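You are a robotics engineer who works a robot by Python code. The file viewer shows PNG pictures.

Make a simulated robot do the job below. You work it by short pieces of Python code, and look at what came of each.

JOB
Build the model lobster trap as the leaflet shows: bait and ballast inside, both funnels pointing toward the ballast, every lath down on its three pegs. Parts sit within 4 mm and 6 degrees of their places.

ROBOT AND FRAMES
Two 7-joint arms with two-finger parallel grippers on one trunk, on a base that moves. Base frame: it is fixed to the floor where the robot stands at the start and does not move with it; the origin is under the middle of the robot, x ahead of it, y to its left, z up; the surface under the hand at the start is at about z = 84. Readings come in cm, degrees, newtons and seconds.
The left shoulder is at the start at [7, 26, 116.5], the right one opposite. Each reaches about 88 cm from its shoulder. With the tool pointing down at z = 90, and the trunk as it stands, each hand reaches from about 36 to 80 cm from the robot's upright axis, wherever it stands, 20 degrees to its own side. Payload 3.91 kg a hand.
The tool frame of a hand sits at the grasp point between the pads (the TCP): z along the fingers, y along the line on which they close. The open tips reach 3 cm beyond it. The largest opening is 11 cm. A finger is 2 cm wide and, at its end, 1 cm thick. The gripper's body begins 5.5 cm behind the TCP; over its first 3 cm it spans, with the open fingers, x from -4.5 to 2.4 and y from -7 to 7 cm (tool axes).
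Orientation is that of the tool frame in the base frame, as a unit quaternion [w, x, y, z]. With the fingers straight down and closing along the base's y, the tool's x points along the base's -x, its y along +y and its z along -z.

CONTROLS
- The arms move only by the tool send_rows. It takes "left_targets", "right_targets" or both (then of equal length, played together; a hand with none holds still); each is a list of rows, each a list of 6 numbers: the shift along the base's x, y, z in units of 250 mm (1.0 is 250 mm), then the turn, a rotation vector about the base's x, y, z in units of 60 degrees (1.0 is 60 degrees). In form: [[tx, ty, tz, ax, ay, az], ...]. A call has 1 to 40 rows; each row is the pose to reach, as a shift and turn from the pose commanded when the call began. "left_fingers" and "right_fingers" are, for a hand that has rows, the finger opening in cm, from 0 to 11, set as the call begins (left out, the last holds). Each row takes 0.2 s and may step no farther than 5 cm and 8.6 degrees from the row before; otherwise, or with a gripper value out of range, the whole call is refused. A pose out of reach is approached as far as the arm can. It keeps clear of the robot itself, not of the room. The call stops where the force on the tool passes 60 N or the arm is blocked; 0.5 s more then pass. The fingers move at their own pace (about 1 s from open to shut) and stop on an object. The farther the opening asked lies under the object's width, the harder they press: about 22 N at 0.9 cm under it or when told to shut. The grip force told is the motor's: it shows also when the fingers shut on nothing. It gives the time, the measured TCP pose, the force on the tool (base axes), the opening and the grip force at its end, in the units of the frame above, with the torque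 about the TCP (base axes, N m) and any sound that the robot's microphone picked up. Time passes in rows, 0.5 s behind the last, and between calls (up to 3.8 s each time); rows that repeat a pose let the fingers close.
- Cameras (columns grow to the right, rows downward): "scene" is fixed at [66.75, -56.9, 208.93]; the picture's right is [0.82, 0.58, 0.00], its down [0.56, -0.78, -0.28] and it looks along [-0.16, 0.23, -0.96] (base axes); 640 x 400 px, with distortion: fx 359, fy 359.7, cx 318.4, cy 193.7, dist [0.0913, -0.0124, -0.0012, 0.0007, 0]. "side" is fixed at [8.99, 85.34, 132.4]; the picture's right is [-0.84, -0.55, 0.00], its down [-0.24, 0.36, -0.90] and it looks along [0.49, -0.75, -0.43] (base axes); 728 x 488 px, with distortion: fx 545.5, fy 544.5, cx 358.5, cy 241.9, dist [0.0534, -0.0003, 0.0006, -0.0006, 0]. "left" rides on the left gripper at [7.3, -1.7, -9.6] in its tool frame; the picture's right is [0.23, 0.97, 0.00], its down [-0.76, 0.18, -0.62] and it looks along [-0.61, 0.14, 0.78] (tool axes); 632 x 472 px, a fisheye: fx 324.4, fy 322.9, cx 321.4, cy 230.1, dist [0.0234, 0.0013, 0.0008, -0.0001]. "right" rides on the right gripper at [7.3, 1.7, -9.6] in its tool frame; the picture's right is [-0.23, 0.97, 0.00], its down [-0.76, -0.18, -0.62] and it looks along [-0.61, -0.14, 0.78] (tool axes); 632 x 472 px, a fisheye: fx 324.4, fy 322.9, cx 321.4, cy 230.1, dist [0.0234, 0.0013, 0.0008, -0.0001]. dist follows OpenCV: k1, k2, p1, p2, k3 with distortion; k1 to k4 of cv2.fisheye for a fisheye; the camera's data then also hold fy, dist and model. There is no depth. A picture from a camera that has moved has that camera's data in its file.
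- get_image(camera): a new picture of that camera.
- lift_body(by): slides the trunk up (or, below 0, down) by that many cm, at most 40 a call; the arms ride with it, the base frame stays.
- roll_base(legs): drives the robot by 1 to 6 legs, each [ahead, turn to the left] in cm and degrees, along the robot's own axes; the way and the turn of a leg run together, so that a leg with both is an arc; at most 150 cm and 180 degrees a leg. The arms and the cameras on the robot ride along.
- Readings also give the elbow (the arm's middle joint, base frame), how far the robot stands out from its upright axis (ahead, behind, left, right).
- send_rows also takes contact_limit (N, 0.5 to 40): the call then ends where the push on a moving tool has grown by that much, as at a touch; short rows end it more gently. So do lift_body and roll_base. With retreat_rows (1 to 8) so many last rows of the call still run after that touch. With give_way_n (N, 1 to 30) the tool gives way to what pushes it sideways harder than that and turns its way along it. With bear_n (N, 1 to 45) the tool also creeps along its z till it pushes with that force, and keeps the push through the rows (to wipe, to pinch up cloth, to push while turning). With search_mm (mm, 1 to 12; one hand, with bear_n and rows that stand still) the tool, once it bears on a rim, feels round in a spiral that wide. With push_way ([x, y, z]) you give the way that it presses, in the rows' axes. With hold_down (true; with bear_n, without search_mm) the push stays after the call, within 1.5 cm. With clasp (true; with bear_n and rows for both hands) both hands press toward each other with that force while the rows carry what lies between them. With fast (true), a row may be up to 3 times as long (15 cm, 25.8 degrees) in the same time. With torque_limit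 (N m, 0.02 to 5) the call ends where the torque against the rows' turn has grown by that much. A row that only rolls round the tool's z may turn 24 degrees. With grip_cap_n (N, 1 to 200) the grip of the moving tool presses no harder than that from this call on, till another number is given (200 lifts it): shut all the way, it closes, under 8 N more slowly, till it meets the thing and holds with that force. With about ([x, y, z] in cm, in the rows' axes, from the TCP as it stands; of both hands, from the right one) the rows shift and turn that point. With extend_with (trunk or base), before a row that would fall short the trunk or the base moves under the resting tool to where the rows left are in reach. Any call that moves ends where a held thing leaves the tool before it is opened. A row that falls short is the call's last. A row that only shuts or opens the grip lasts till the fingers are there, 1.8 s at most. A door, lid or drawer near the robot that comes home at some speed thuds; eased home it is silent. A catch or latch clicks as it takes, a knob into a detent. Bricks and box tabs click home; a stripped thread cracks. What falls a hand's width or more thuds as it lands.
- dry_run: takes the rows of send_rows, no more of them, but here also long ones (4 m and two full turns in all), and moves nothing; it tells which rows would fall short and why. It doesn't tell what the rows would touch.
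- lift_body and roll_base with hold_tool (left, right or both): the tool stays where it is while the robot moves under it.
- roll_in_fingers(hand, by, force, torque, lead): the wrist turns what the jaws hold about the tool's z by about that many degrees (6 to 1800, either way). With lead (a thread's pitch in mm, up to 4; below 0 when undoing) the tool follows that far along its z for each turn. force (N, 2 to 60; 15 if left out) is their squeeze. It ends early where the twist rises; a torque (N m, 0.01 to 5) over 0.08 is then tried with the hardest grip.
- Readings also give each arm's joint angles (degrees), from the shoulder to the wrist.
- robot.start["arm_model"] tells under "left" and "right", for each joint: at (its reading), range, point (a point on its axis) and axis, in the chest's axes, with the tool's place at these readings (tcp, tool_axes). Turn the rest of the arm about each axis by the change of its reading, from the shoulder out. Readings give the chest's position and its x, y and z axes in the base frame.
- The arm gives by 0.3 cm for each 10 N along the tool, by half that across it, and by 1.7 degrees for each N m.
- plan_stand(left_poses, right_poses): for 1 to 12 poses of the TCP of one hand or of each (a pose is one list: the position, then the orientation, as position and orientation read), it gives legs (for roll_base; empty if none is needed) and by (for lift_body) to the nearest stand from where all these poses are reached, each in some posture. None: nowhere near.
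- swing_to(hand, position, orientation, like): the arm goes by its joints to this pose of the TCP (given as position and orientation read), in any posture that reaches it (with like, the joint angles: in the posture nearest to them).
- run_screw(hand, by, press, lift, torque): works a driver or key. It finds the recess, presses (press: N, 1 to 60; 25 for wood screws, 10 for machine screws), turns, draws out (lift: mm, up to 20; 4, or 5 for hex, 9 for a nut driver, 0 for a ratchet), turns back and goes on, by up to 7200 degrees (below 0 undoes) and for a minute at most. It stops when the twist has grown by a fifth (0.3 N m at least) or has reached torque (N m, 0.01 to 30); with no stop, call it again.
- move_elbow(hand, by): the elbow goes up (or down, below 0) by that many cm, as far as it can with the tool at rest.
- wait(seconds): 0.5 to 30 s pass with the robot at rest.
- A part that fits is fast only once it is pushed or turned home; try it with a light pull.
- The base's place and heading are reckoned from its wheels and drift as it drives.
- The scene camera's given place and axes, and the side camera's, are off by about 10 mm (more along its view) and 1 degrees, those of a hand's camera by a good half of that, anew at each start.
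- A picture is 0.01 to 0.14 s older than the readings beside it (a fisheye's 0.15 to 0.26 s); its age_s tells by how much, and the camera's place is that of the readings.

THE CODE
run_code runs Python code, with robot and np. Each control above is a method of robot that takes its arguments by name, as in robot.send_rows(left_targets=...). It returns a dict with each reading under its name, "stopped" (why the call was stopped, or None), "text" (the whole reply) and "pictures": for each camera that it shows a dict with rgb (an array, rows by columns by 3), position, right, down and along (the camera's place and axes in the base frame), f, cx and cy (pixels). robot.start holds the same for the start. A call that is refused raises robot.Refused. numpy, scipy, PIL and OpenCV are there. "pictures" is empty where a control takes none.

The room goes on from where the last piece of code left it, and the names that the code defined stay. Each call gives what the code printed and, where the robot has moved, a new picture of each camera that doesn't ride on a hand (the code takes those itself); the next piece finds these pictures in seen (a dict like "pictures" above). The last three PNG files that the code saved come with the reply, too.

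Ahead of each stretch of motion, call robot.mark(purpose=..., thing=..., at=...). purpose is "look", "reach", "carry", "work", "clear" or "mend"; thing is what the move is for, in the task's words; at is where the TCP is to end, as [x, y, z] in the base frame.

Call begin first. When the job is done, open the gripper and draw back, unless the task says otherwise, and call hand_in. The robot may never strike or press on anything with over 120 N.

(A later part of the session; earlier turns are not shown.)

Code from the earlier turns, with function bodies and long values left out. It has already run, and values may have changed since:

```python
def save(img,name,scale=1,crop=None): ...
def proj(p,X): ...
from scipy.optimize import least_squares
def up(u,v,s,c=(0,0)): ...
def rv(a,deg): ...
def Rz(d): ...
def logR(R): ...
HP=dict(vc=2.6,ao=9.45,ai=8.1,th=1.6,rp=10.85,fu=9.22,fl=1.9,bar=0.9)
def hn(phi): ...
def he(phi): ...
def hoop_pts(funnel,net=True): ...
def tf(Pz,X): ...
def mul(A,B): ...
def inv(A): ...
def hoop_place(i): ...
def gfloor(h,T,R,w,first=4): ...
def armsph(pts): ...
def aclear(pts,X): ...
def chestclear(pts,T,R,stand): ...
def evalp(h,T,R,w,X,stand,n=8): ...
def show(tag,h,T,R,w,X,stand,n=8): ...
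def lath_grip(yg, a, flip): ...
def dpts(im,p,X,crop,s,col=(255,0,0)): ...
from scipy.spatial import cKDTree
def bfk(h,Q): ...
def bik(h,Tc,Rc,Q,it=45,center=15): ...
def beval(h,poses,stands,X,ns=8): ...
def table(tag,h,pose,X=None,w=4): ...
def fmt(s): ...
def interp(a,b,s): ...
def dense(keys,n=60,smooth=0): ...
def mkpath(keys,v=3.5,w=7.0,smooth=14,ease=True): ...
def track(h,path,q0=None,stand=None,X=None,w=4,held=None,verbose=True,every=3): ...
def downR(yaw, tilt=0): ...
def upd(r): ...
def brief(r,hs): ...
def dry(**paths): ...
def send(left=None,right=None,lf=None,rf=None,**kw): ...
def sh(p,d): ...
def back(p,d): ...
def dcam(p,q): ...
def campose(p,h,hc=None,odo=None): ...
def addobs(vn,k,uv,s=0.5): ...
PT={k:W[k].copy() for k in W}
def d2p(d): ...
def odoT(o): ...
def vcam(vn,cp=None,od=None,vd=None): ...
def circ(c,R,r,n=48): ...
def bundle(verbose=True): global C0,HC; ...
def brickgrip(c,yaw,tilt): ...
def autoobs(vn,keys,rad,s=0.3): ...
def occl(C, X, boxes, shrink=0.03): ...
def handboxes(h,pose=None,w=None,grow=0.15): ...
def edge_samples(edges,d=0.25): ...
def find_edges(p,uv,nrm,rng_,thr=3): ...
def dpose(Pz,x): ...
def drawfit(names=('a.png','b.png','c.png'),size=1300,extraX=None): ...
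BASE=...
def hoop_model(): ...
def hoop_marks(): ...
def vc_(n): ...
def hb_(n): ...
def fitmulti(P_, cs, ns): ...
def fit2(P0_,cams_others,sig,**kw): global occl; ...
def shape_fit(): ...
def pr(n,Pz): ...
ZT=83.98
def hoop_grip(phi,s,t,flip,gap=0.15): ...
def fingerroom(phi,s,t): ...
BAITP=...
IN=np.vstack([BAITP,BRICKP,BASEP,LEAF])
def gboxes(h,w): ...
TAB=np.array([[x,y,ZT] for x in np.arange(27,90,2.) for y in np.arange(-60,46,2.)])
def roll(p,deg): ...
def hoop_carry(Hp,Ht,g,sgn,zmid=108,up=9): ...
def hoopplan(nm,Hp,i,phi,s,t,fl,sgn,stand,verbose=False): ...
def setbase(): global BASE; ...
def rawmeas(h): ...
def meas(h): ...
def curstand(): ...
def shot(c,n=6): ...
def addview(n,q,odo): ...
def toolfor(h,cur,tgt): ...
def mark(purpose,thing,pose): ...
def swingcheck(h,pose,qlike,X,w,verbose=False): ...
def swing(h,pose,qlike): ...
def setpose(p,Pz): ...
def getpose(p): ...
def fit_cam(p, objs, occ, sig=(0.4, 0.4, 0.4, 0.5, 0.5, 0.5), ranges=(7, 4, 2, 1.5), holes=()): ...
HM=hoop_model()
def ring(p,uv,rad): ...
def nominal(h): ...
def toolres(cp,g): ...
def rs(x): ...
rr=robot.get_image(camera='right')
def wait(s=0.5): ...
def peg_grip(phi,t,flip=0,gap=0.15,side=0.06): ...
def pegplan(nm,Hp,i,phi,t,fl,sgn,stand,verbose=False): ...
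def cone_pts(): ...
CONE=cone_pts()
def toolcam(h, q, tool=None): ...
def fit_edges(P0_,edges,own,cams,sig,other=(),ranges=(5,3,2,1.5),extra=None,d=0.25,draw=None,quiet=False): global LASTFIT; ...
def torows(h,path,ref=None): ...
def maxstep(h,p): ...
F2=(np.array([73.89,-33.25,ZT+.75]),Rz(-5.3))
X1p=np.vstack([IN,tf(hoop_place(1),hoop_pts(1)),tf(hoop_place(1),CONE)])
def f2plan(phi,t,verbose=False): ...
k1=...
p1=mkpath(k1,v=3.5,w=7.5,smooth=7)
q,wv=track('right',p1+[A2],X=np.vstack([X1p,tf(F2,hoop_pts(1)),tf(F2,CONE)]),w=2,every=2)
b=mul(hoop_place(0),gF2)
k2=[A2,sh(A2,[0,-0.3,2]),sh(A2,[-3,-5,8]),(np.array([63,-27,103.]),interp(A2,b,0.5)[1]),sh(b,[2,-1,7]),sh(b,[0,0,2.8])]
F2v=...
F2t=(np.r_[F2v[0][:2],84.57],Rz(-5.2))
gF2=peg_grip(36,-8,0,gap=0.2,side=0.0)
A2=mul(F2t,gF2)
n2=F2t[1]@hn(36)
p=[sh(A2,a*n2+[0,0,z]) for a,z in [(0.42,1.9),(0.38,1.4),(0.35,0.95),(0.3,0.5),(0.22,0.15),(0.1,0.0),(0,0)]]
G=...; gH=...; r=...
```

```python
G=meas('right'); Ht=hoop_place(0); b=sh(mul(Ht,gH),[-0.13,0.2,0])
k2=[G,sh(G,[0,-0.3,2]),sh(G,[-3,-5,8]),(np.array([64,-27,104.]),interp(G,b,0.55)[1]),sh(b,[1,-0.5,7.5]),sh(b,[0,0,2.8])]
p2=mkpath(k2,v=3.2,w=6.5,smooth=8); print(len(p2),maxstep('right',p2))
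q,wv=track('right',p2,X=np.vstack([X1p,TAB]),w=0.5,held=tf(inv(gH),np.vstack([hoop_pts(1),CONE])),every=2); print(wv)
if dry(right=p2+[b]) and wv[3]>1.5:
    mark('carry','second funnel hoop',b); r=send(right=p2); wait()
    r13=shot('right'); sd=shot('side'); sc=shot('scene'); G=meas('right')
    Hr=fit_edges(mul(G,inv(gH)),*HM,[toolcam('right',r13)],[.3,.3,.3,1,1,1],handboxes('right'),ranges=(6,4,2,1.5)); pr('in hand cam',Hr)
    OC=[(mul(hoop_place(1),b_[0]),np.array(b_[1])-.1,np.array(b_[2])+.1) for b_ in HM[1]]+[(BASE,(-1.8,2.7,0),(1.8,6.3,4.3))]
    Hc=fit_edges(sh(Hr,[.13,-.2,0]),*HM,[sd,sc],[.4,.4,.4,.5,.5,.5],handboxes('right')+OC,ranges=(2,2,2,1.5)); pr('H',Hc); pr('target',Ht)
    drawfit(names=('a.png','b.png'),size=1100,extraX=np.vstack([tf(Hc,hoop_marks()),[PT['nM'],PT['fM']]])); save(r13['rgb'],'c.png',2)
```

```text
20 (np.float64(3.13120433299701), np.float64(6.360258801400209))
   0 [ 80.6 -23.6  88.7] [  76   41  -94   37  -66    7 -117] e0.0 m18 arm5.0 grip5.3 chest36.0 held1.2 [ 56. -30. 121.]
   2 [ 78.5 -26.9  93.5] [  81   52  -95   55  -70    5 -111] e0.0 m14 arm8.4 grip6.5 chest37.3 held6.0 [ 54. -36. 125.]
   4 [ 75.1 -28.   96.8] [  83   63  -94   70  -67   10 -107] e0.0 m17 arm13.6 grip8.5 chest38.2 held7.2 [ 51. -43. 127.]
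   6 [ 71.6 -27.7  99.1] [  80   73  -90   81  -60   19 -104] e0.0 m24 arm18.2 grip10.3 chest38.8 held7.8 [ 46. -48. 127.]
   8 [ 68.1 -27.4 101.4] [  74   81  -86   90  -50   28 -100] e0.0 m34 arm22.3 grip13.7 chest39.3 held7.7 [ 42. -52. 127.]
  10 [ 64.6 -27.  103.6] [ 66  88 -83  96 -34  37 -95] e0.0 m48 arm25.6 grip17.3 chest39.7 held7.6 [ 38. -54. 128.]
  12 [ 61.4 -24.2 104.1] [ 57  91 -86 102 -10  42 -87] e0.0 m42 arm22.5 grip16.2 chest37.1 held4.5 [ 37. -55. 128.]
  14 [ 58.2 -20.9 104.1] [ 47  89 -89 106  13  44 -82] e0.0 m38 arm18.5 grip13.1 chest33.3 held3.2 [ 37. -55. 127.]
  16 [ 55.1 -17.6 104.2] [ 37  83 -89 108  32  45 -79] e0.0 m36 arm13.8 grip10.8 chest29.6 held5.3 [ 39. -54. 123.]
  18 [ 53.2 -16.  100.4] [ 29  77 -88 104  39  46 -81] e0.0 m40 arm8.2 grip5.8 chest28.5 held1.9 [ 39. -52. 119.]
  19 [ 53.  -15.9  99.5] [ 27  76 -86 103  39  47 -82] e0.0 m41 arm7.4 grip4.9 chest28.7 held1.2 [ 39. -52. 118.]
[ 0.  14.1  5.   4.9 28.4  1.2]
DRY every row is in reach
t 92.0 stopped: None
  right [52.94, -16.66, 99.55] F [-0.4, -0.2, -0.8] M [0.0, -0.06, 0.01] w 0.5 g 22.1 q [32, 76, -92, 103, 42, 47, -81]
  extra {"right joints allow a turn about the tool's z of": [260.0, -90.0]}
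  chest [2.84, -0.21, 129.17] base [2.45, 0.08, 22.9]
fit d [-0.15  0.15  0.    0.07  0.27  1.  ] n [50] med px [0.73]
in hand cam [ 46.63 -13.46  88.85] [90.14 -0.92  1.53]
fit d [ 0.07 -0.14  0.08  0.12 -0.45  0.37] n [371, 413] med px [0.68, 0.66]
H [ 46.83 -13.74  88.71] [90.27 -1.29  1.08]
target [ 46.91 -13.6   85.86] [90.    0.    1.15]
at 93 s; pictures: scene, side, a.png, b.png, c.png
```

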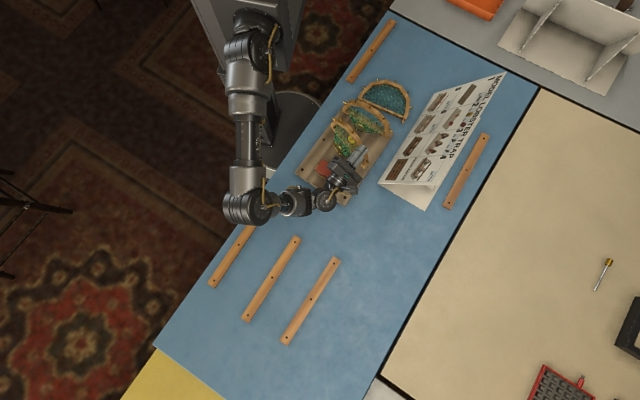

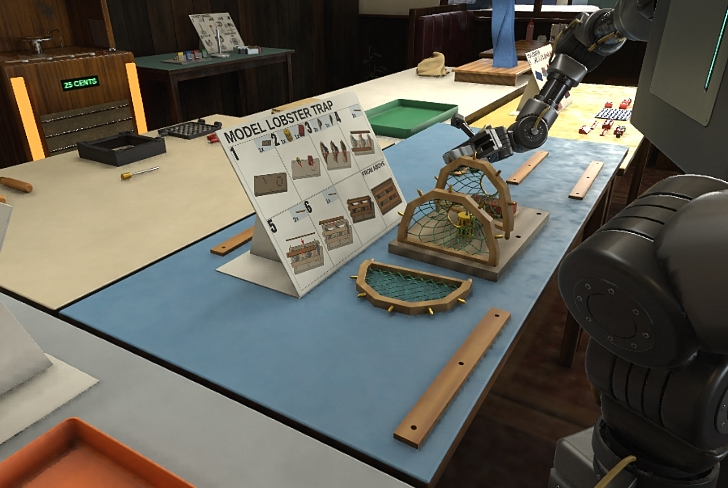

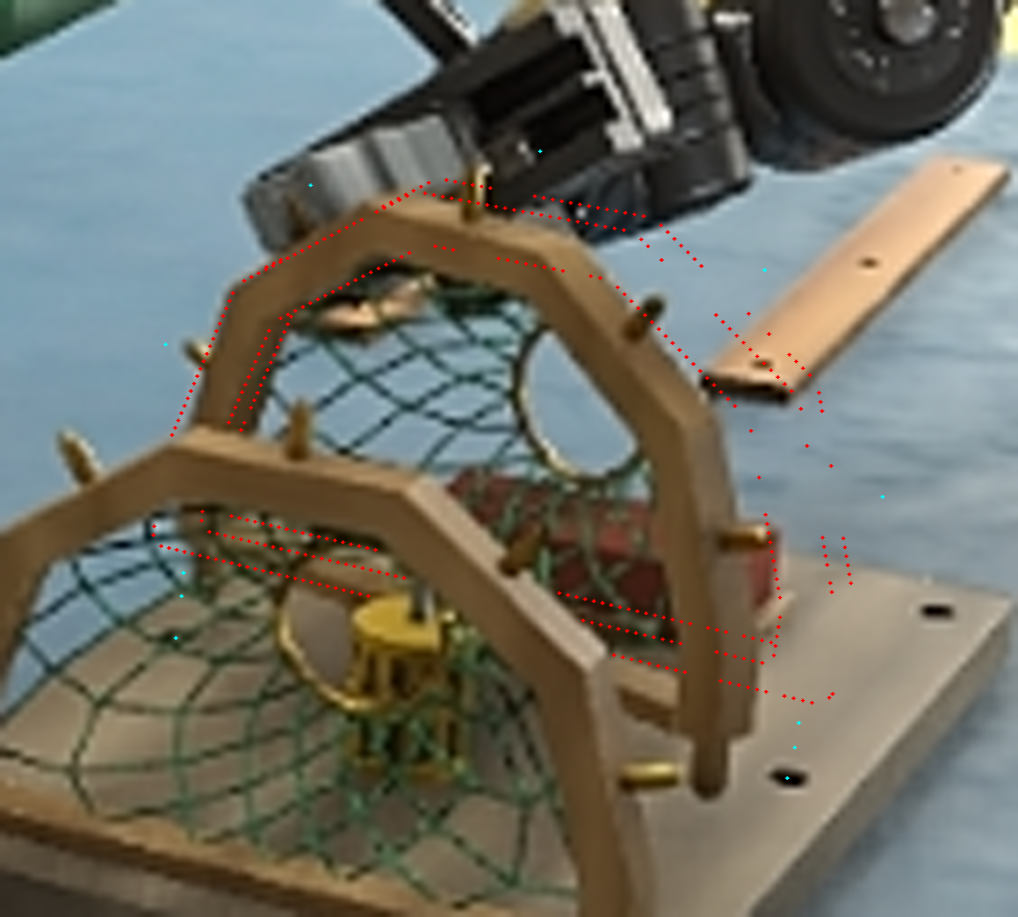

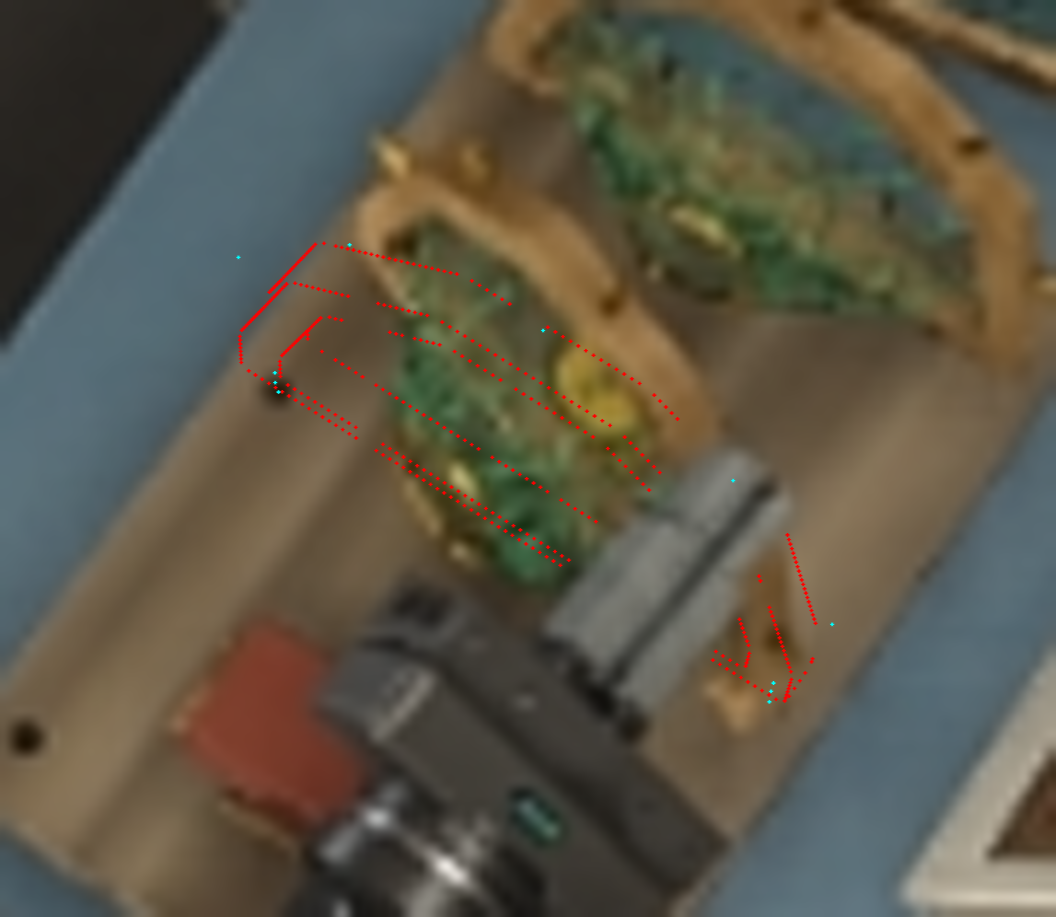

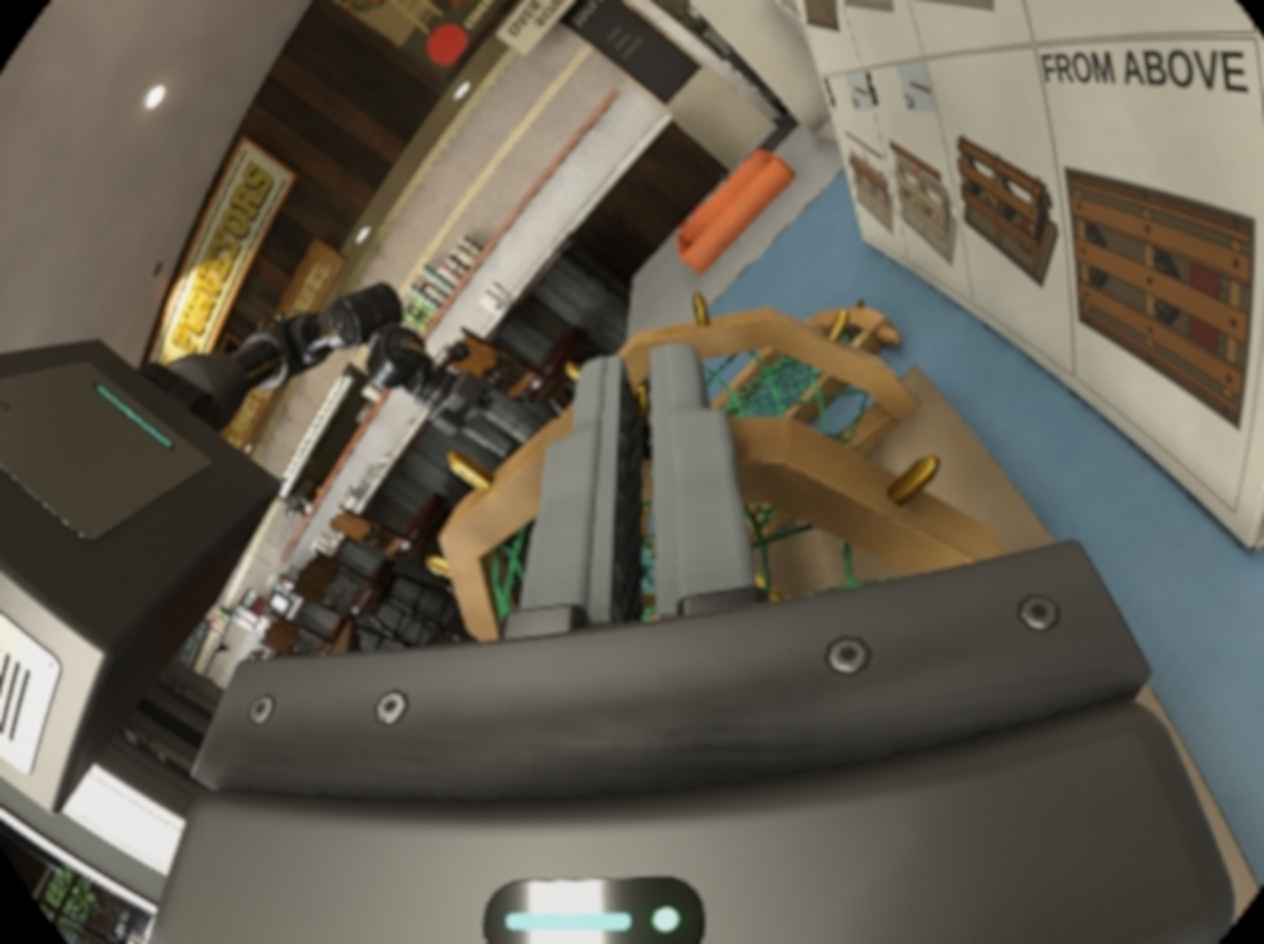

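```python
def twist(phi,d):
    c=np.array([0,HP['vc'],0]); R=rv(hn(phi),d); return (c-R@c,R)
H0=sh(mul(G,inv(gH)),[.13,-.2,0]); rc=toolcam('right',r13)
for d in (-30,-24,-18,-12,12,18,24):
    Hx=fit_edges(mul(H0,twist(36,d)),*HM,[sd,sc],[.3,.3,.3,3,3,3],handboxes('right')+OC,ranges=(2,2,2,2,1.5)); pr('  %d'%d,Hx)
```

```text
fit d [ 0.15 -0.14 -0.06  1.38 -1.46  0.65] n [350, 387] med px [0.64, 0.57]
  -30 [ 46.92 -14.44  88.68] [ 74.38  -4.58 -23.88]
fit d [-0.33  0.27 -0.16  1.26 -2.55 -1.14] n [367, 408] med px [0.55, 0.41]
  -24 [ 46.57 -13.94  88.99] [ 77.55  -1.72 -20.72]
fit d [ 0.19  0.12 -0.36  0.91 -0.1   2.03] n [364, 424] med px [0.42, 0.61]
  -18 [ 47.13 -13.79  88.8 ] [ 80.48  -3.25 -12.97]
fit d [-0.04 -0.   -0.08 -2.3   0.36  2.01] n [368, 427] med px [0.51, 0.48]
  -12 [ 46.87 -13.88  88.71] [80.72 -2.44 -7.78]
fit d [-0.15  0.1   0.12  0.26 -3.4  -0.64] n [376, 395] med px [0.6, 0.53]
  12 [ 46.76 -13.51  88.8 ] [97.36  0.53  7.65]
fit d [ 0.04  0.01  0.18  0.99 -3.54  0.67] n [354, 349] med px [0.63, 0.61]
  18 [ 46.93 -13.36  88.72] [101.63  -1.25  12.13]
fit d [ 0.01  0.04 -0.07  0.8  -2.47  1.92] n [387, 305] med px [0.62, 0.68]
  24 [ 46.78 -13.01  88.83] [104.89  -3.56  17.61]
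at 93 s; pictures: none, as the robot has not moved
```

```python
save(sd['rgb'],'a.png',12,(420,140,530,250)); save(sc['rgb'],'b.png',14,(310,100,390,190)); save(r13['rgb'],'c.png',4,(200,130,520,330))
```

```text
at 93 s; pictures: a.png, b.png, c.png
```

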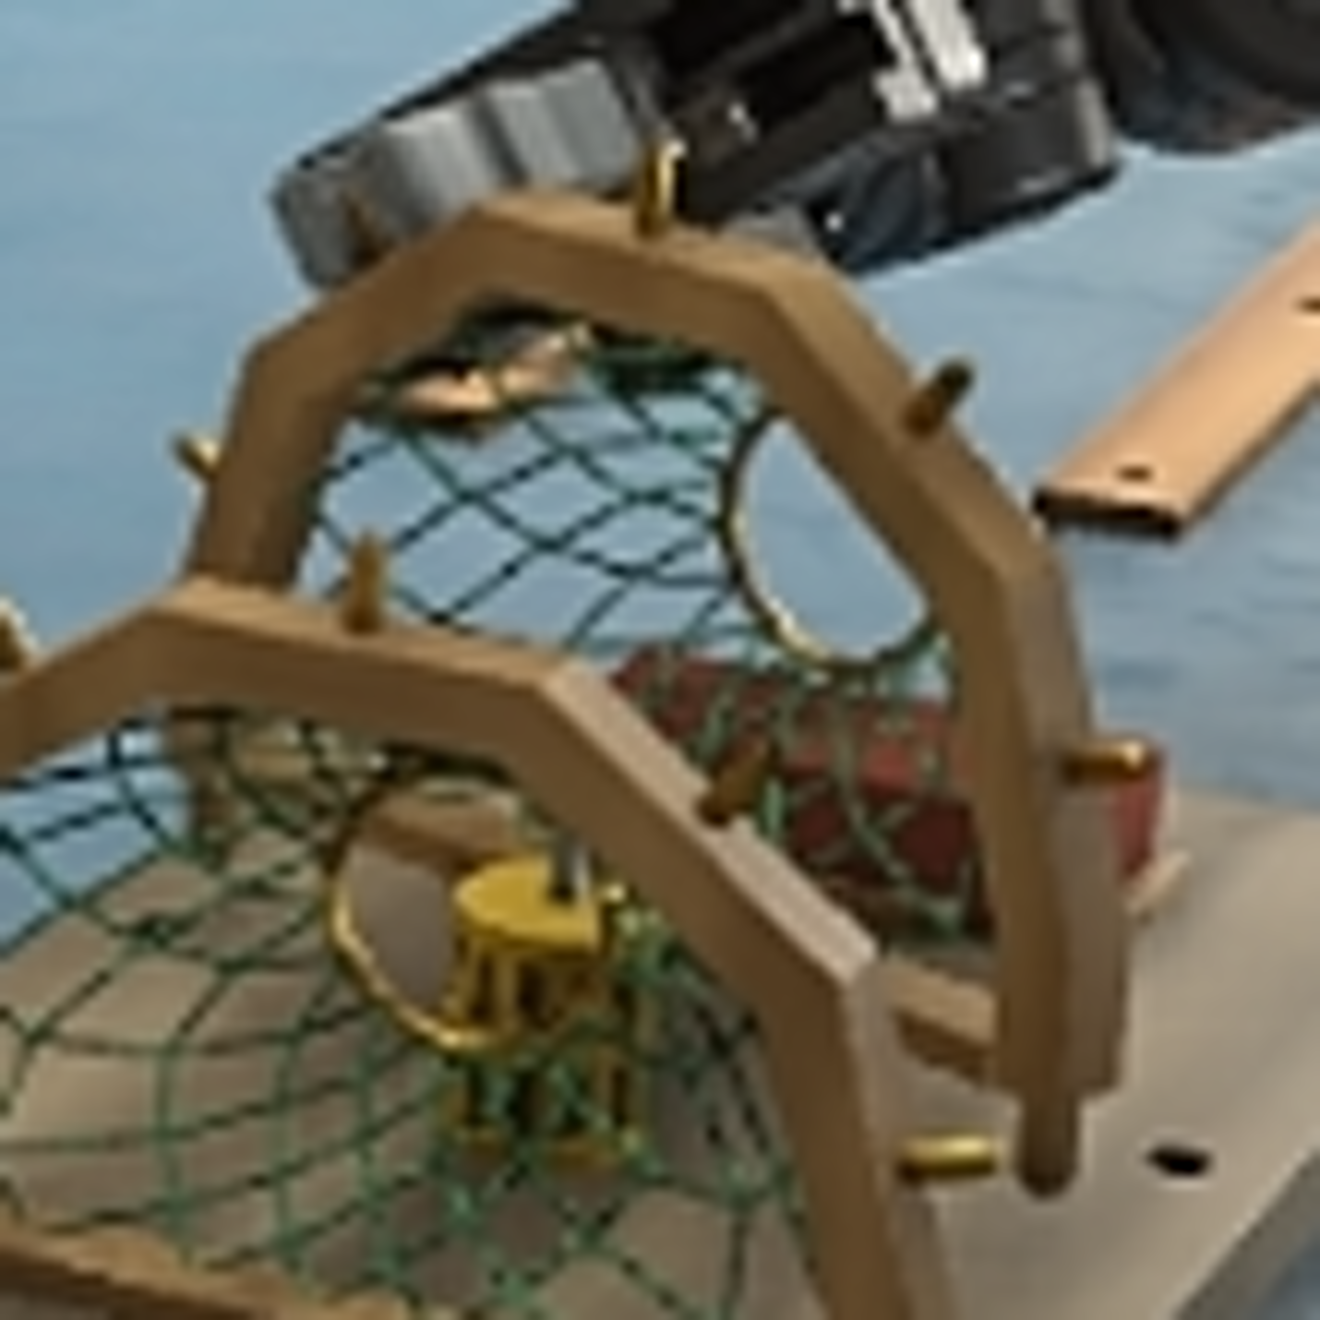

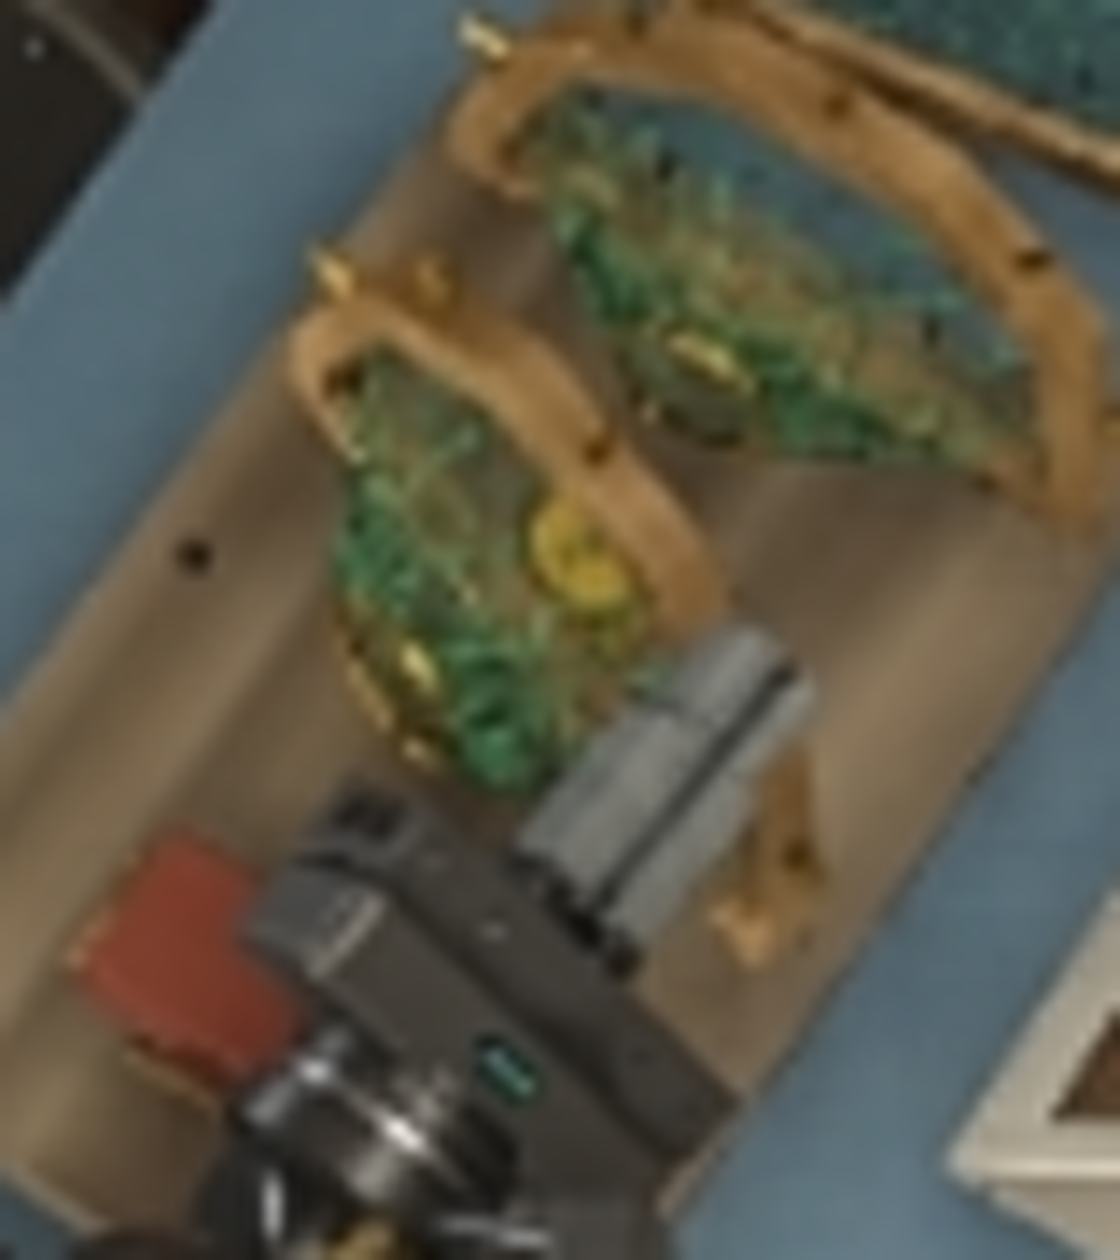

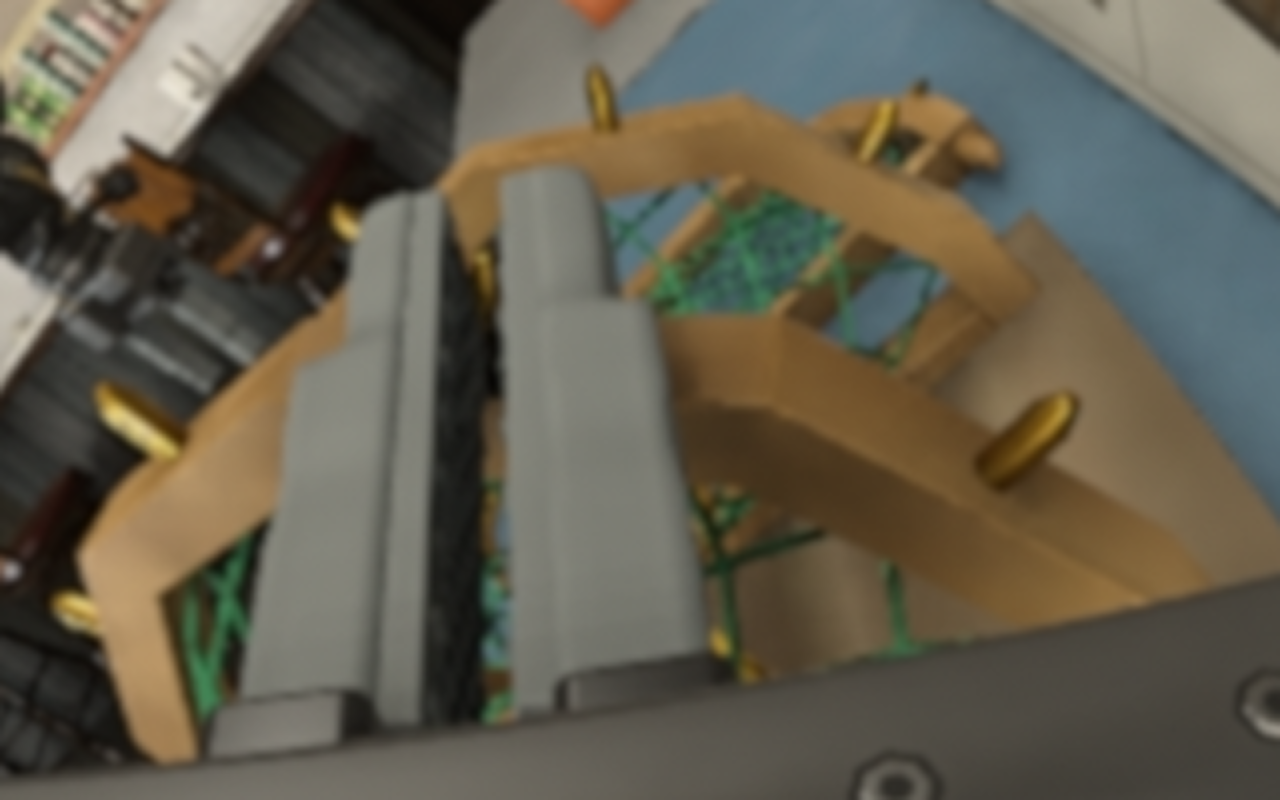

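```python
MK=hoop_marks()  # pegs -72..72, then feet
def fit_pts(P_,lst,sig=(2,2,2,30,30,30)):
    def rs(x):
        Q=dpose(P_,x); return np.concatenate([(proj(p,tf(Q,X))[0]-uv)/s for p,X,uv,s in lst]+[x/np.array(sig)])
    s=least_squares(rs,np.zeros(6)); print('pts resid',np.round(s.fun[:-6],1)); return dpose(P_,s.x)
a_=lambda u,v:up(u,v,12,(420,140)); b_=lambda u,v:up(u,v,14,(310,100)); c_=lambda u,v:up(u,v,4,(200,130))
lst=[(sd,MK[4],a_(178,437),.7),(sd,MK[2],a_(672,145),.7),(sd,MK[1],a_(968,365),.7),(sd,MK[0],a_(1147,755),.7),(sd,MK[5],a_(1046,1190),.7),
     (sc,MK[0],b_(315,252),.8),(rc,MK[2],c_(98,385),3),(rc,MK[1],c_(53,598),3),(rc,MK[4],c_(1074,396),3)]
Hp_=fit_pts(H0,lst); pr('pts',Hp_)
Hc=fit_edges(Hp_,*HM,[sd,sc],[.3,.3,.3,1.5,1.5,1.5],handboxes('right')+OC,ranges=(2,2,1.5,1.5)); pr('H',Hc)
drawfit(names=('a.png','b.png'),size=1100,extraX=np.vstack([tf(Hc,hoop_marks()),[PT['nM'],PT['fM']]]))
Hr=fit_edges(Hc,*HM,[rc],[.3,.3,.3,1,1,1],handboxes('right'),ranges=(8,6,4,2,1.5)); pr('in hand cam',Hr); drawfit(names=('c.png',),extraX=tf(Hr,MK[:5]))
Dm=mul(inv(mul(G,inv(gH))),Hr); v=np.degrees(logR(Dm[1])); print('rot in hoop frame',v,'about peg',v@hn(36),'about closing',v@he(36))
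print('feet',tf(Hc,MK[[5,7]]),'to bait',cKDTree(BAITP).query(tf(Hc,hoop_pts(1)))[0].min())
```

```text
pts resid [ 0.4 -0.3 -1.2 -0.5  0.8 -0.5  0.6  1.  -0.2 -0.2 -0.2 -1.5  0.3  0.2  0.4  0.5  0.8 -0.2]
pts [ 47.08 -11.77  88.8 ] [ 88.62   0.71 -18.58]
fit d [ 0.12 -0.1   0.17 -0.86 -0.06 -0.11] n [425, 428] med px [0.22, 0.23]
H [ 47.14 -11.97  88.7 ] [ 87.75   0.82 -18.65]
fit d [-0.3   0.14 -0.14  0.52 -0.16 -0.07] n [132] med px [0.21]
in hand cam [ 46.91 -11.74  88.84] [ 88.27   0.89 -18.81]
rot in hoop frame [ -1.62 -20.06  -1.09] about peg -17.1778155511222 about closing 10.482473866392162
feet [[ 38.35  -9.08  87.09]
 [ 55.84 -14.98  86.82]] to bait 0.60512204103381
at 93 s; pictures: a.png, b.png, c.png
```

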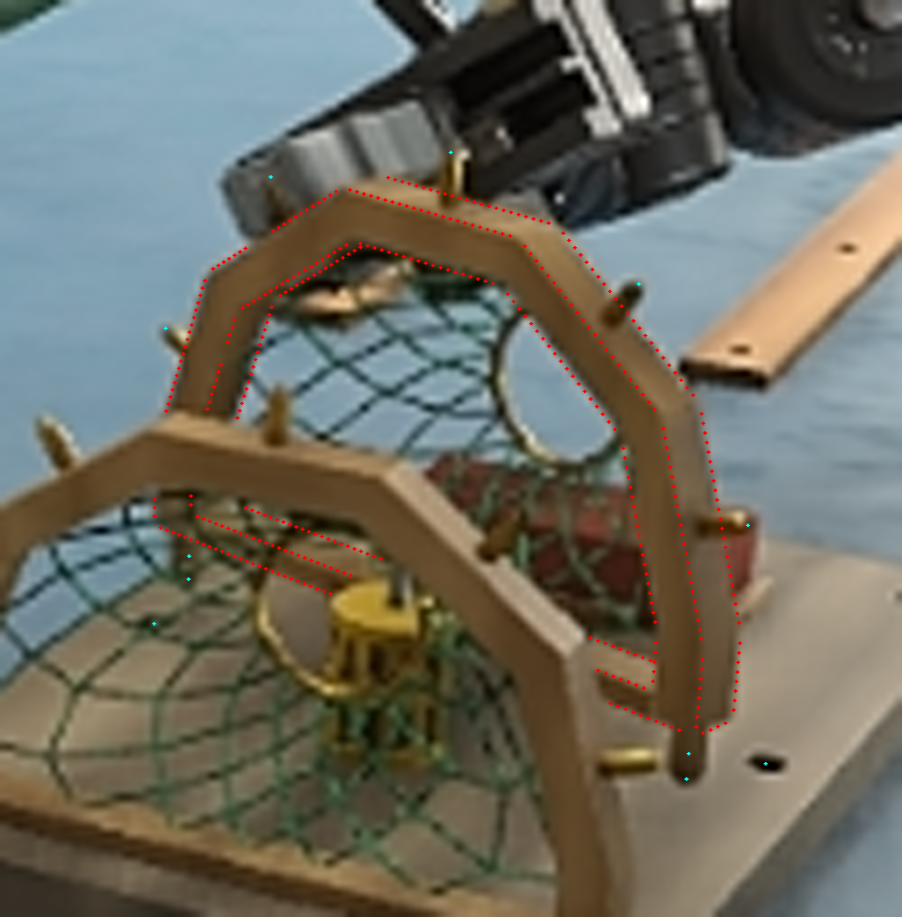

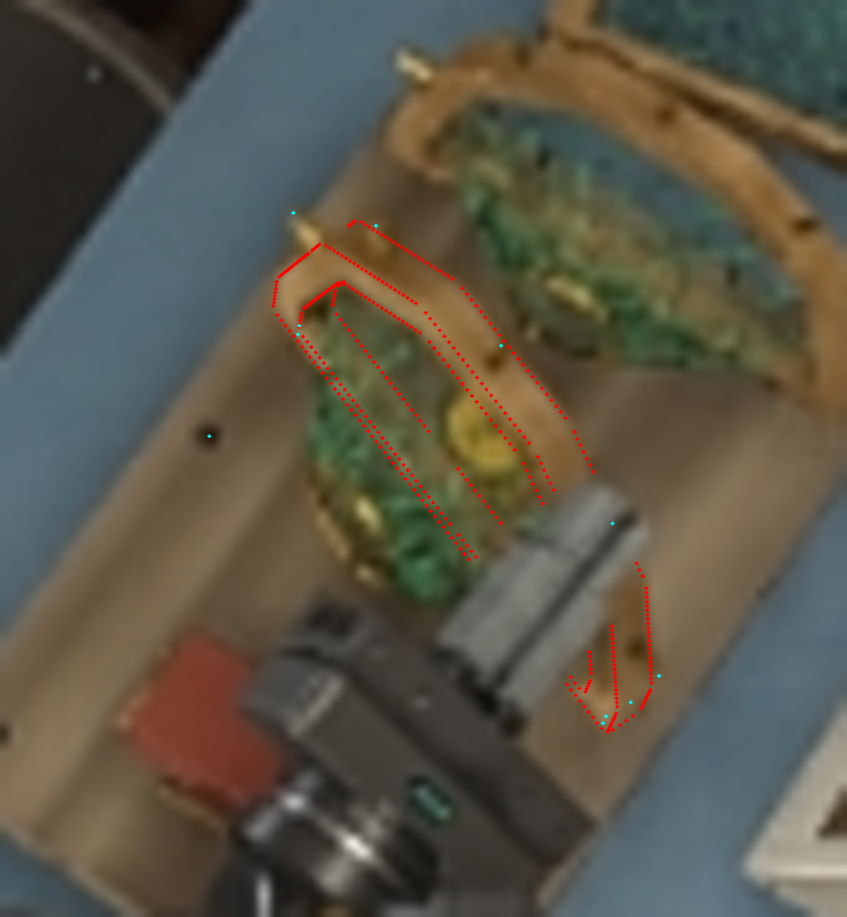

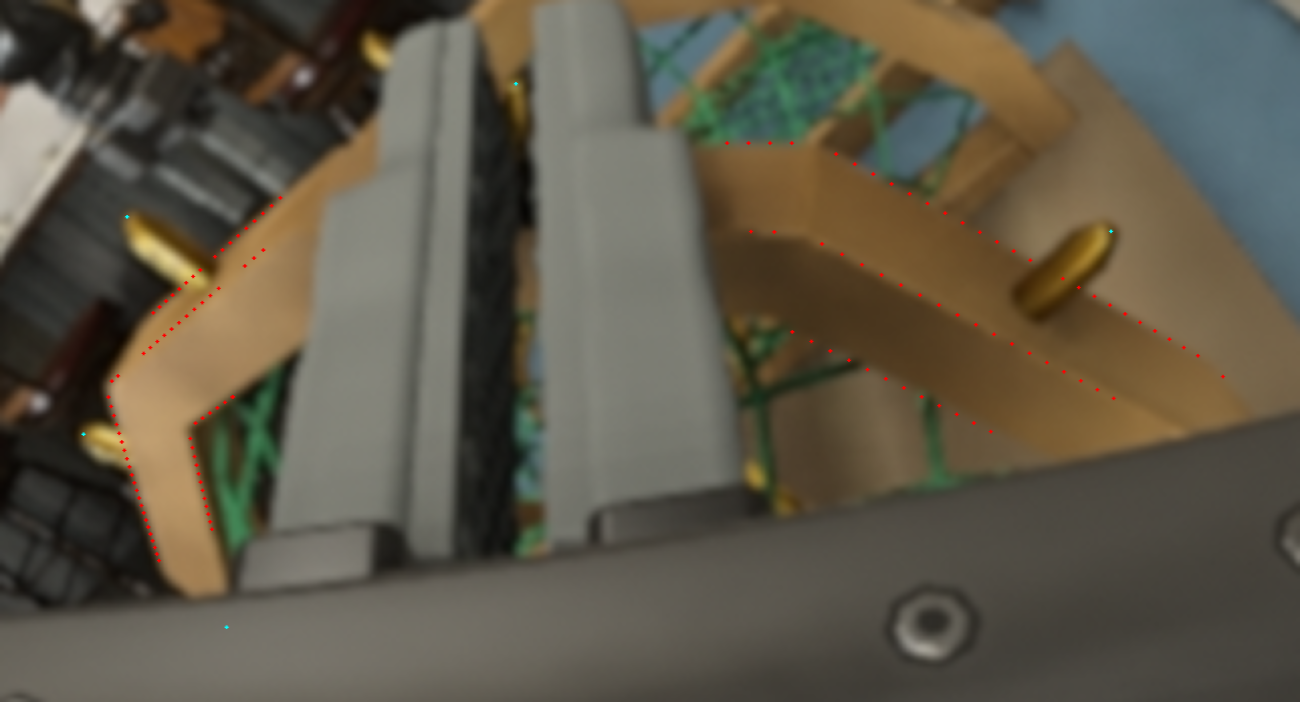

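```python
Gt=toolfor('right',Hc,sh(Ht,[0,0,2.6])); G=meas('right'); gH=mul(inv(Hc),G)
p=mkpath([G,Gt],v=1.0,w=3.5,smooth=0)
q,wv=track('right',p+[sh(Gt,[0,0,-2.6])],X=np.vstack([X1p,TAB]),w=0.5,held=tf(inv(gH),np.vstack([hoop_pts(1),CONE])),every=2); print(wv)
def hoopfit(H0,OC,sig=[.3,.3,.3,.7,.7,.7],draw=True,holes=()):
    global sd,sc,rr
    rr=shot('right'); sd=shot('side'); sc=shot('scene')
    Hr=fit_edges(H0,*HM,[toolcam('right',rr)],[.3,.3,.3,1.5,1.5,1.5],handboxes('right'),ranges=(9,6,4,2,1.5)); pr('in hand cam',Hr)
    Hc=fit_edges(H0,*HM,[sd,sc],sig,handboxes('right')+OC,ranges=(2,2,2,1.5,1.5)); pr('H',Hc)
    if draw: drawfit(names=('a.png','b.png'),size=1100,extraX=np.vstack([tf(Hc,MK),[PT[k] for k in holes]]))
    return Hc,Hr
if dry(right=p+[sh(Gt,[0,0,-2.6])]):
    mark('mend','second funnel hoop',Gt); r=send(right=p); wait()
    Hc,Hr=hoopfit(sh(Ht,[0,0,2.6]),OC,holes=('nM','fM')); pr('target',Ht)
```

```text
0 [ 53.  -16.   99.5] [ 31  75 -90 102  40  49 -81] e0.0 m42 arm7.3 grip5.0 chest29.0 held0.7 [ 40. -52. 118.]
   2 [ 53.2 -15.9  99.5] [ 30  74 -86  98  35  56 -80] e0.0 m46 arm7.0 grip5.0 chest30.0 held1.0 [ 40. -51. 118.]
   4 [ 53.4 -15.9  99.4] [ 32  72 -83  94  30  63 -80] e0.0 m50 arm6.7 grip5.3 chest31.0 held1.0 [ 41. -50. 117.]
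   6 [ 53.6 -15.9  99.3] [ 33  71 -82  91  26  69 -81] e0.0 m46 arm6.3 grip5.7 chest31.8 held1.0 [ 41. -49. 117.]
   8 [ 53.6 -15.8  96.7] [ 32  67 -82  86  25  72 -82] e0.0 m43 arm3.9 grip3.5 chest32.9 held0.0 [ 42. -48. 115.]
[ 0.  42.1  3.9  3.5 29.   0. ]
DRY every row is in reach
t 94.4 stopped: None
  right [53.46, -16.29, 99.27] F [-0.1, 0.5, 0.0] M [-0.01, -0.07, 0.0] w 0.5 g 22.0 q [39, 70, -91, 90, 33, 69, -77]
  extra {"right joints allow a turn about the tool's z of": [310.0, -120.0]}
  chest [2.85, -0.22, 129.17] base [2.45, 0.08, 22.9]
fit d [-0.42  0.1  -0.32  0.06 -0.04 -0.2 ] n [128] med px [0.23]
in hand cam [ 46.48 -13.29  88.56] [90.06  0.2   1.12]
fit d [ 0.09  0.03  0.04 -0.02 -0.11  0.12] n [454, 435] med px [0.19, 0.2]
H [ 46.99 -13.64  88.49] [89.98 -0.12  1.05]
target [ 46.91 -13.6   85.86] [90.    0.    1.15]
at 95 s; pictures: scene, side, a.png, b.png
```

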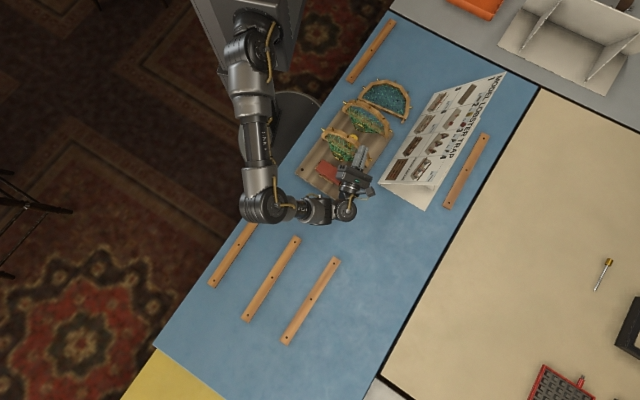

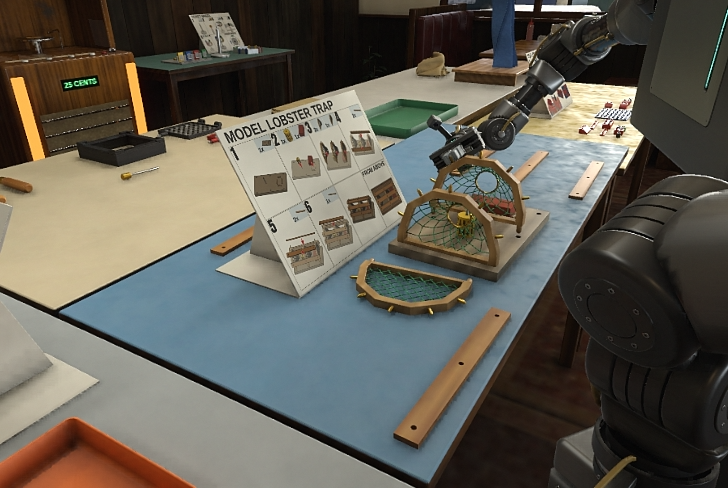

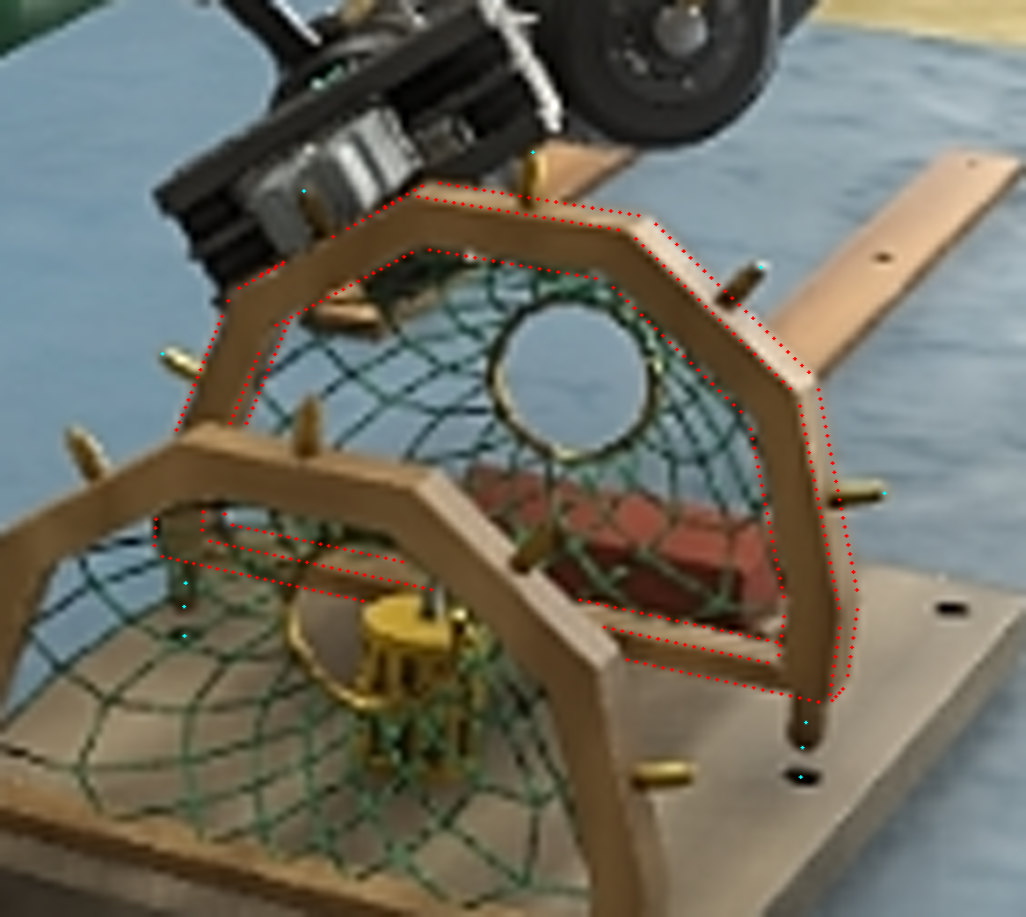

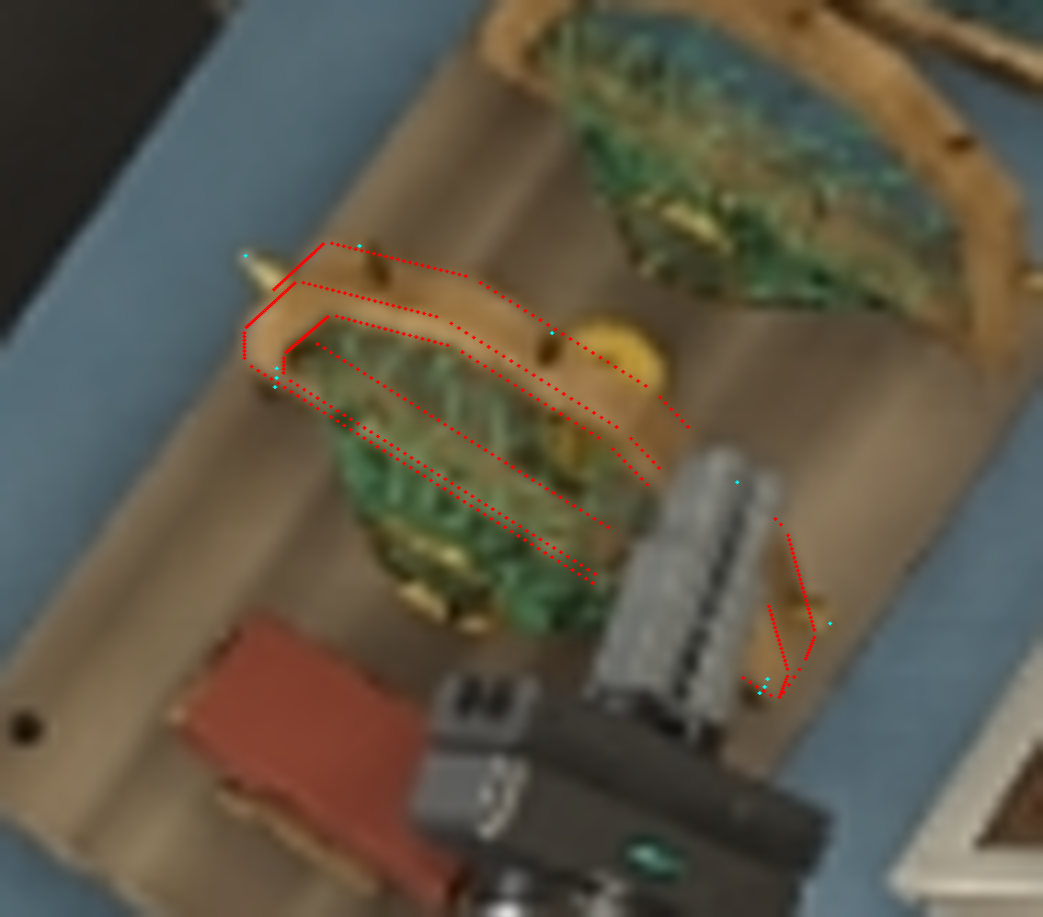

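```python
Gt=toolfor('right',Hc,Ht); G=meas('right'); print(Gt[0]-G[0])
p=[sh(Gt,[0,0,z]) for z in (2.35,2.05,1.8,1.55,1.25,0.9,0.55,0.25,0.05,-0.12)]
mark('carry','second funnel hoop',Gt)
r=send(right=p,contact_limit=6); print(meas('right')[0]-Gt[0])
Hc,Hr=hoopfit(Ht,OC,holes=('nM','fM'))
```

```text
[-0.06  0.04 -2.64]
t 97.2 stopped: None
  right [53.33, -16.26, 96.71] F [0.2, -1.2, 3.0] M [0.1, 0.0, 0.01] w 0.5 g 22.0 q [36, 67, -90, 85, 34, 71, -77]
  extra {"right joints allow a turn about the tool's z of": [320.0, -120.0]}
  chest [2.79, -0.22, 129.18] base [2.45, 0.08, 22.9]
[-0.07 -0.04  0.06]
fit d [-0.51  0.13 -0.26 -0.03 -0.22 -0.19] n [129] med px [0.2]
in hand cam [ 46.39 -13.36  85.99] [89.97  0.19  0.93]
fit d [ 0.01 -0.   -0.07  0.02  0.08 -0.1 ] n [426, 430] med px [0.2, 0.29]
H [ 46.91 -13.53  85.86] [90.02  0.1   1.23]
at 97 s; pictures: scene, side, a.png, b.png
```

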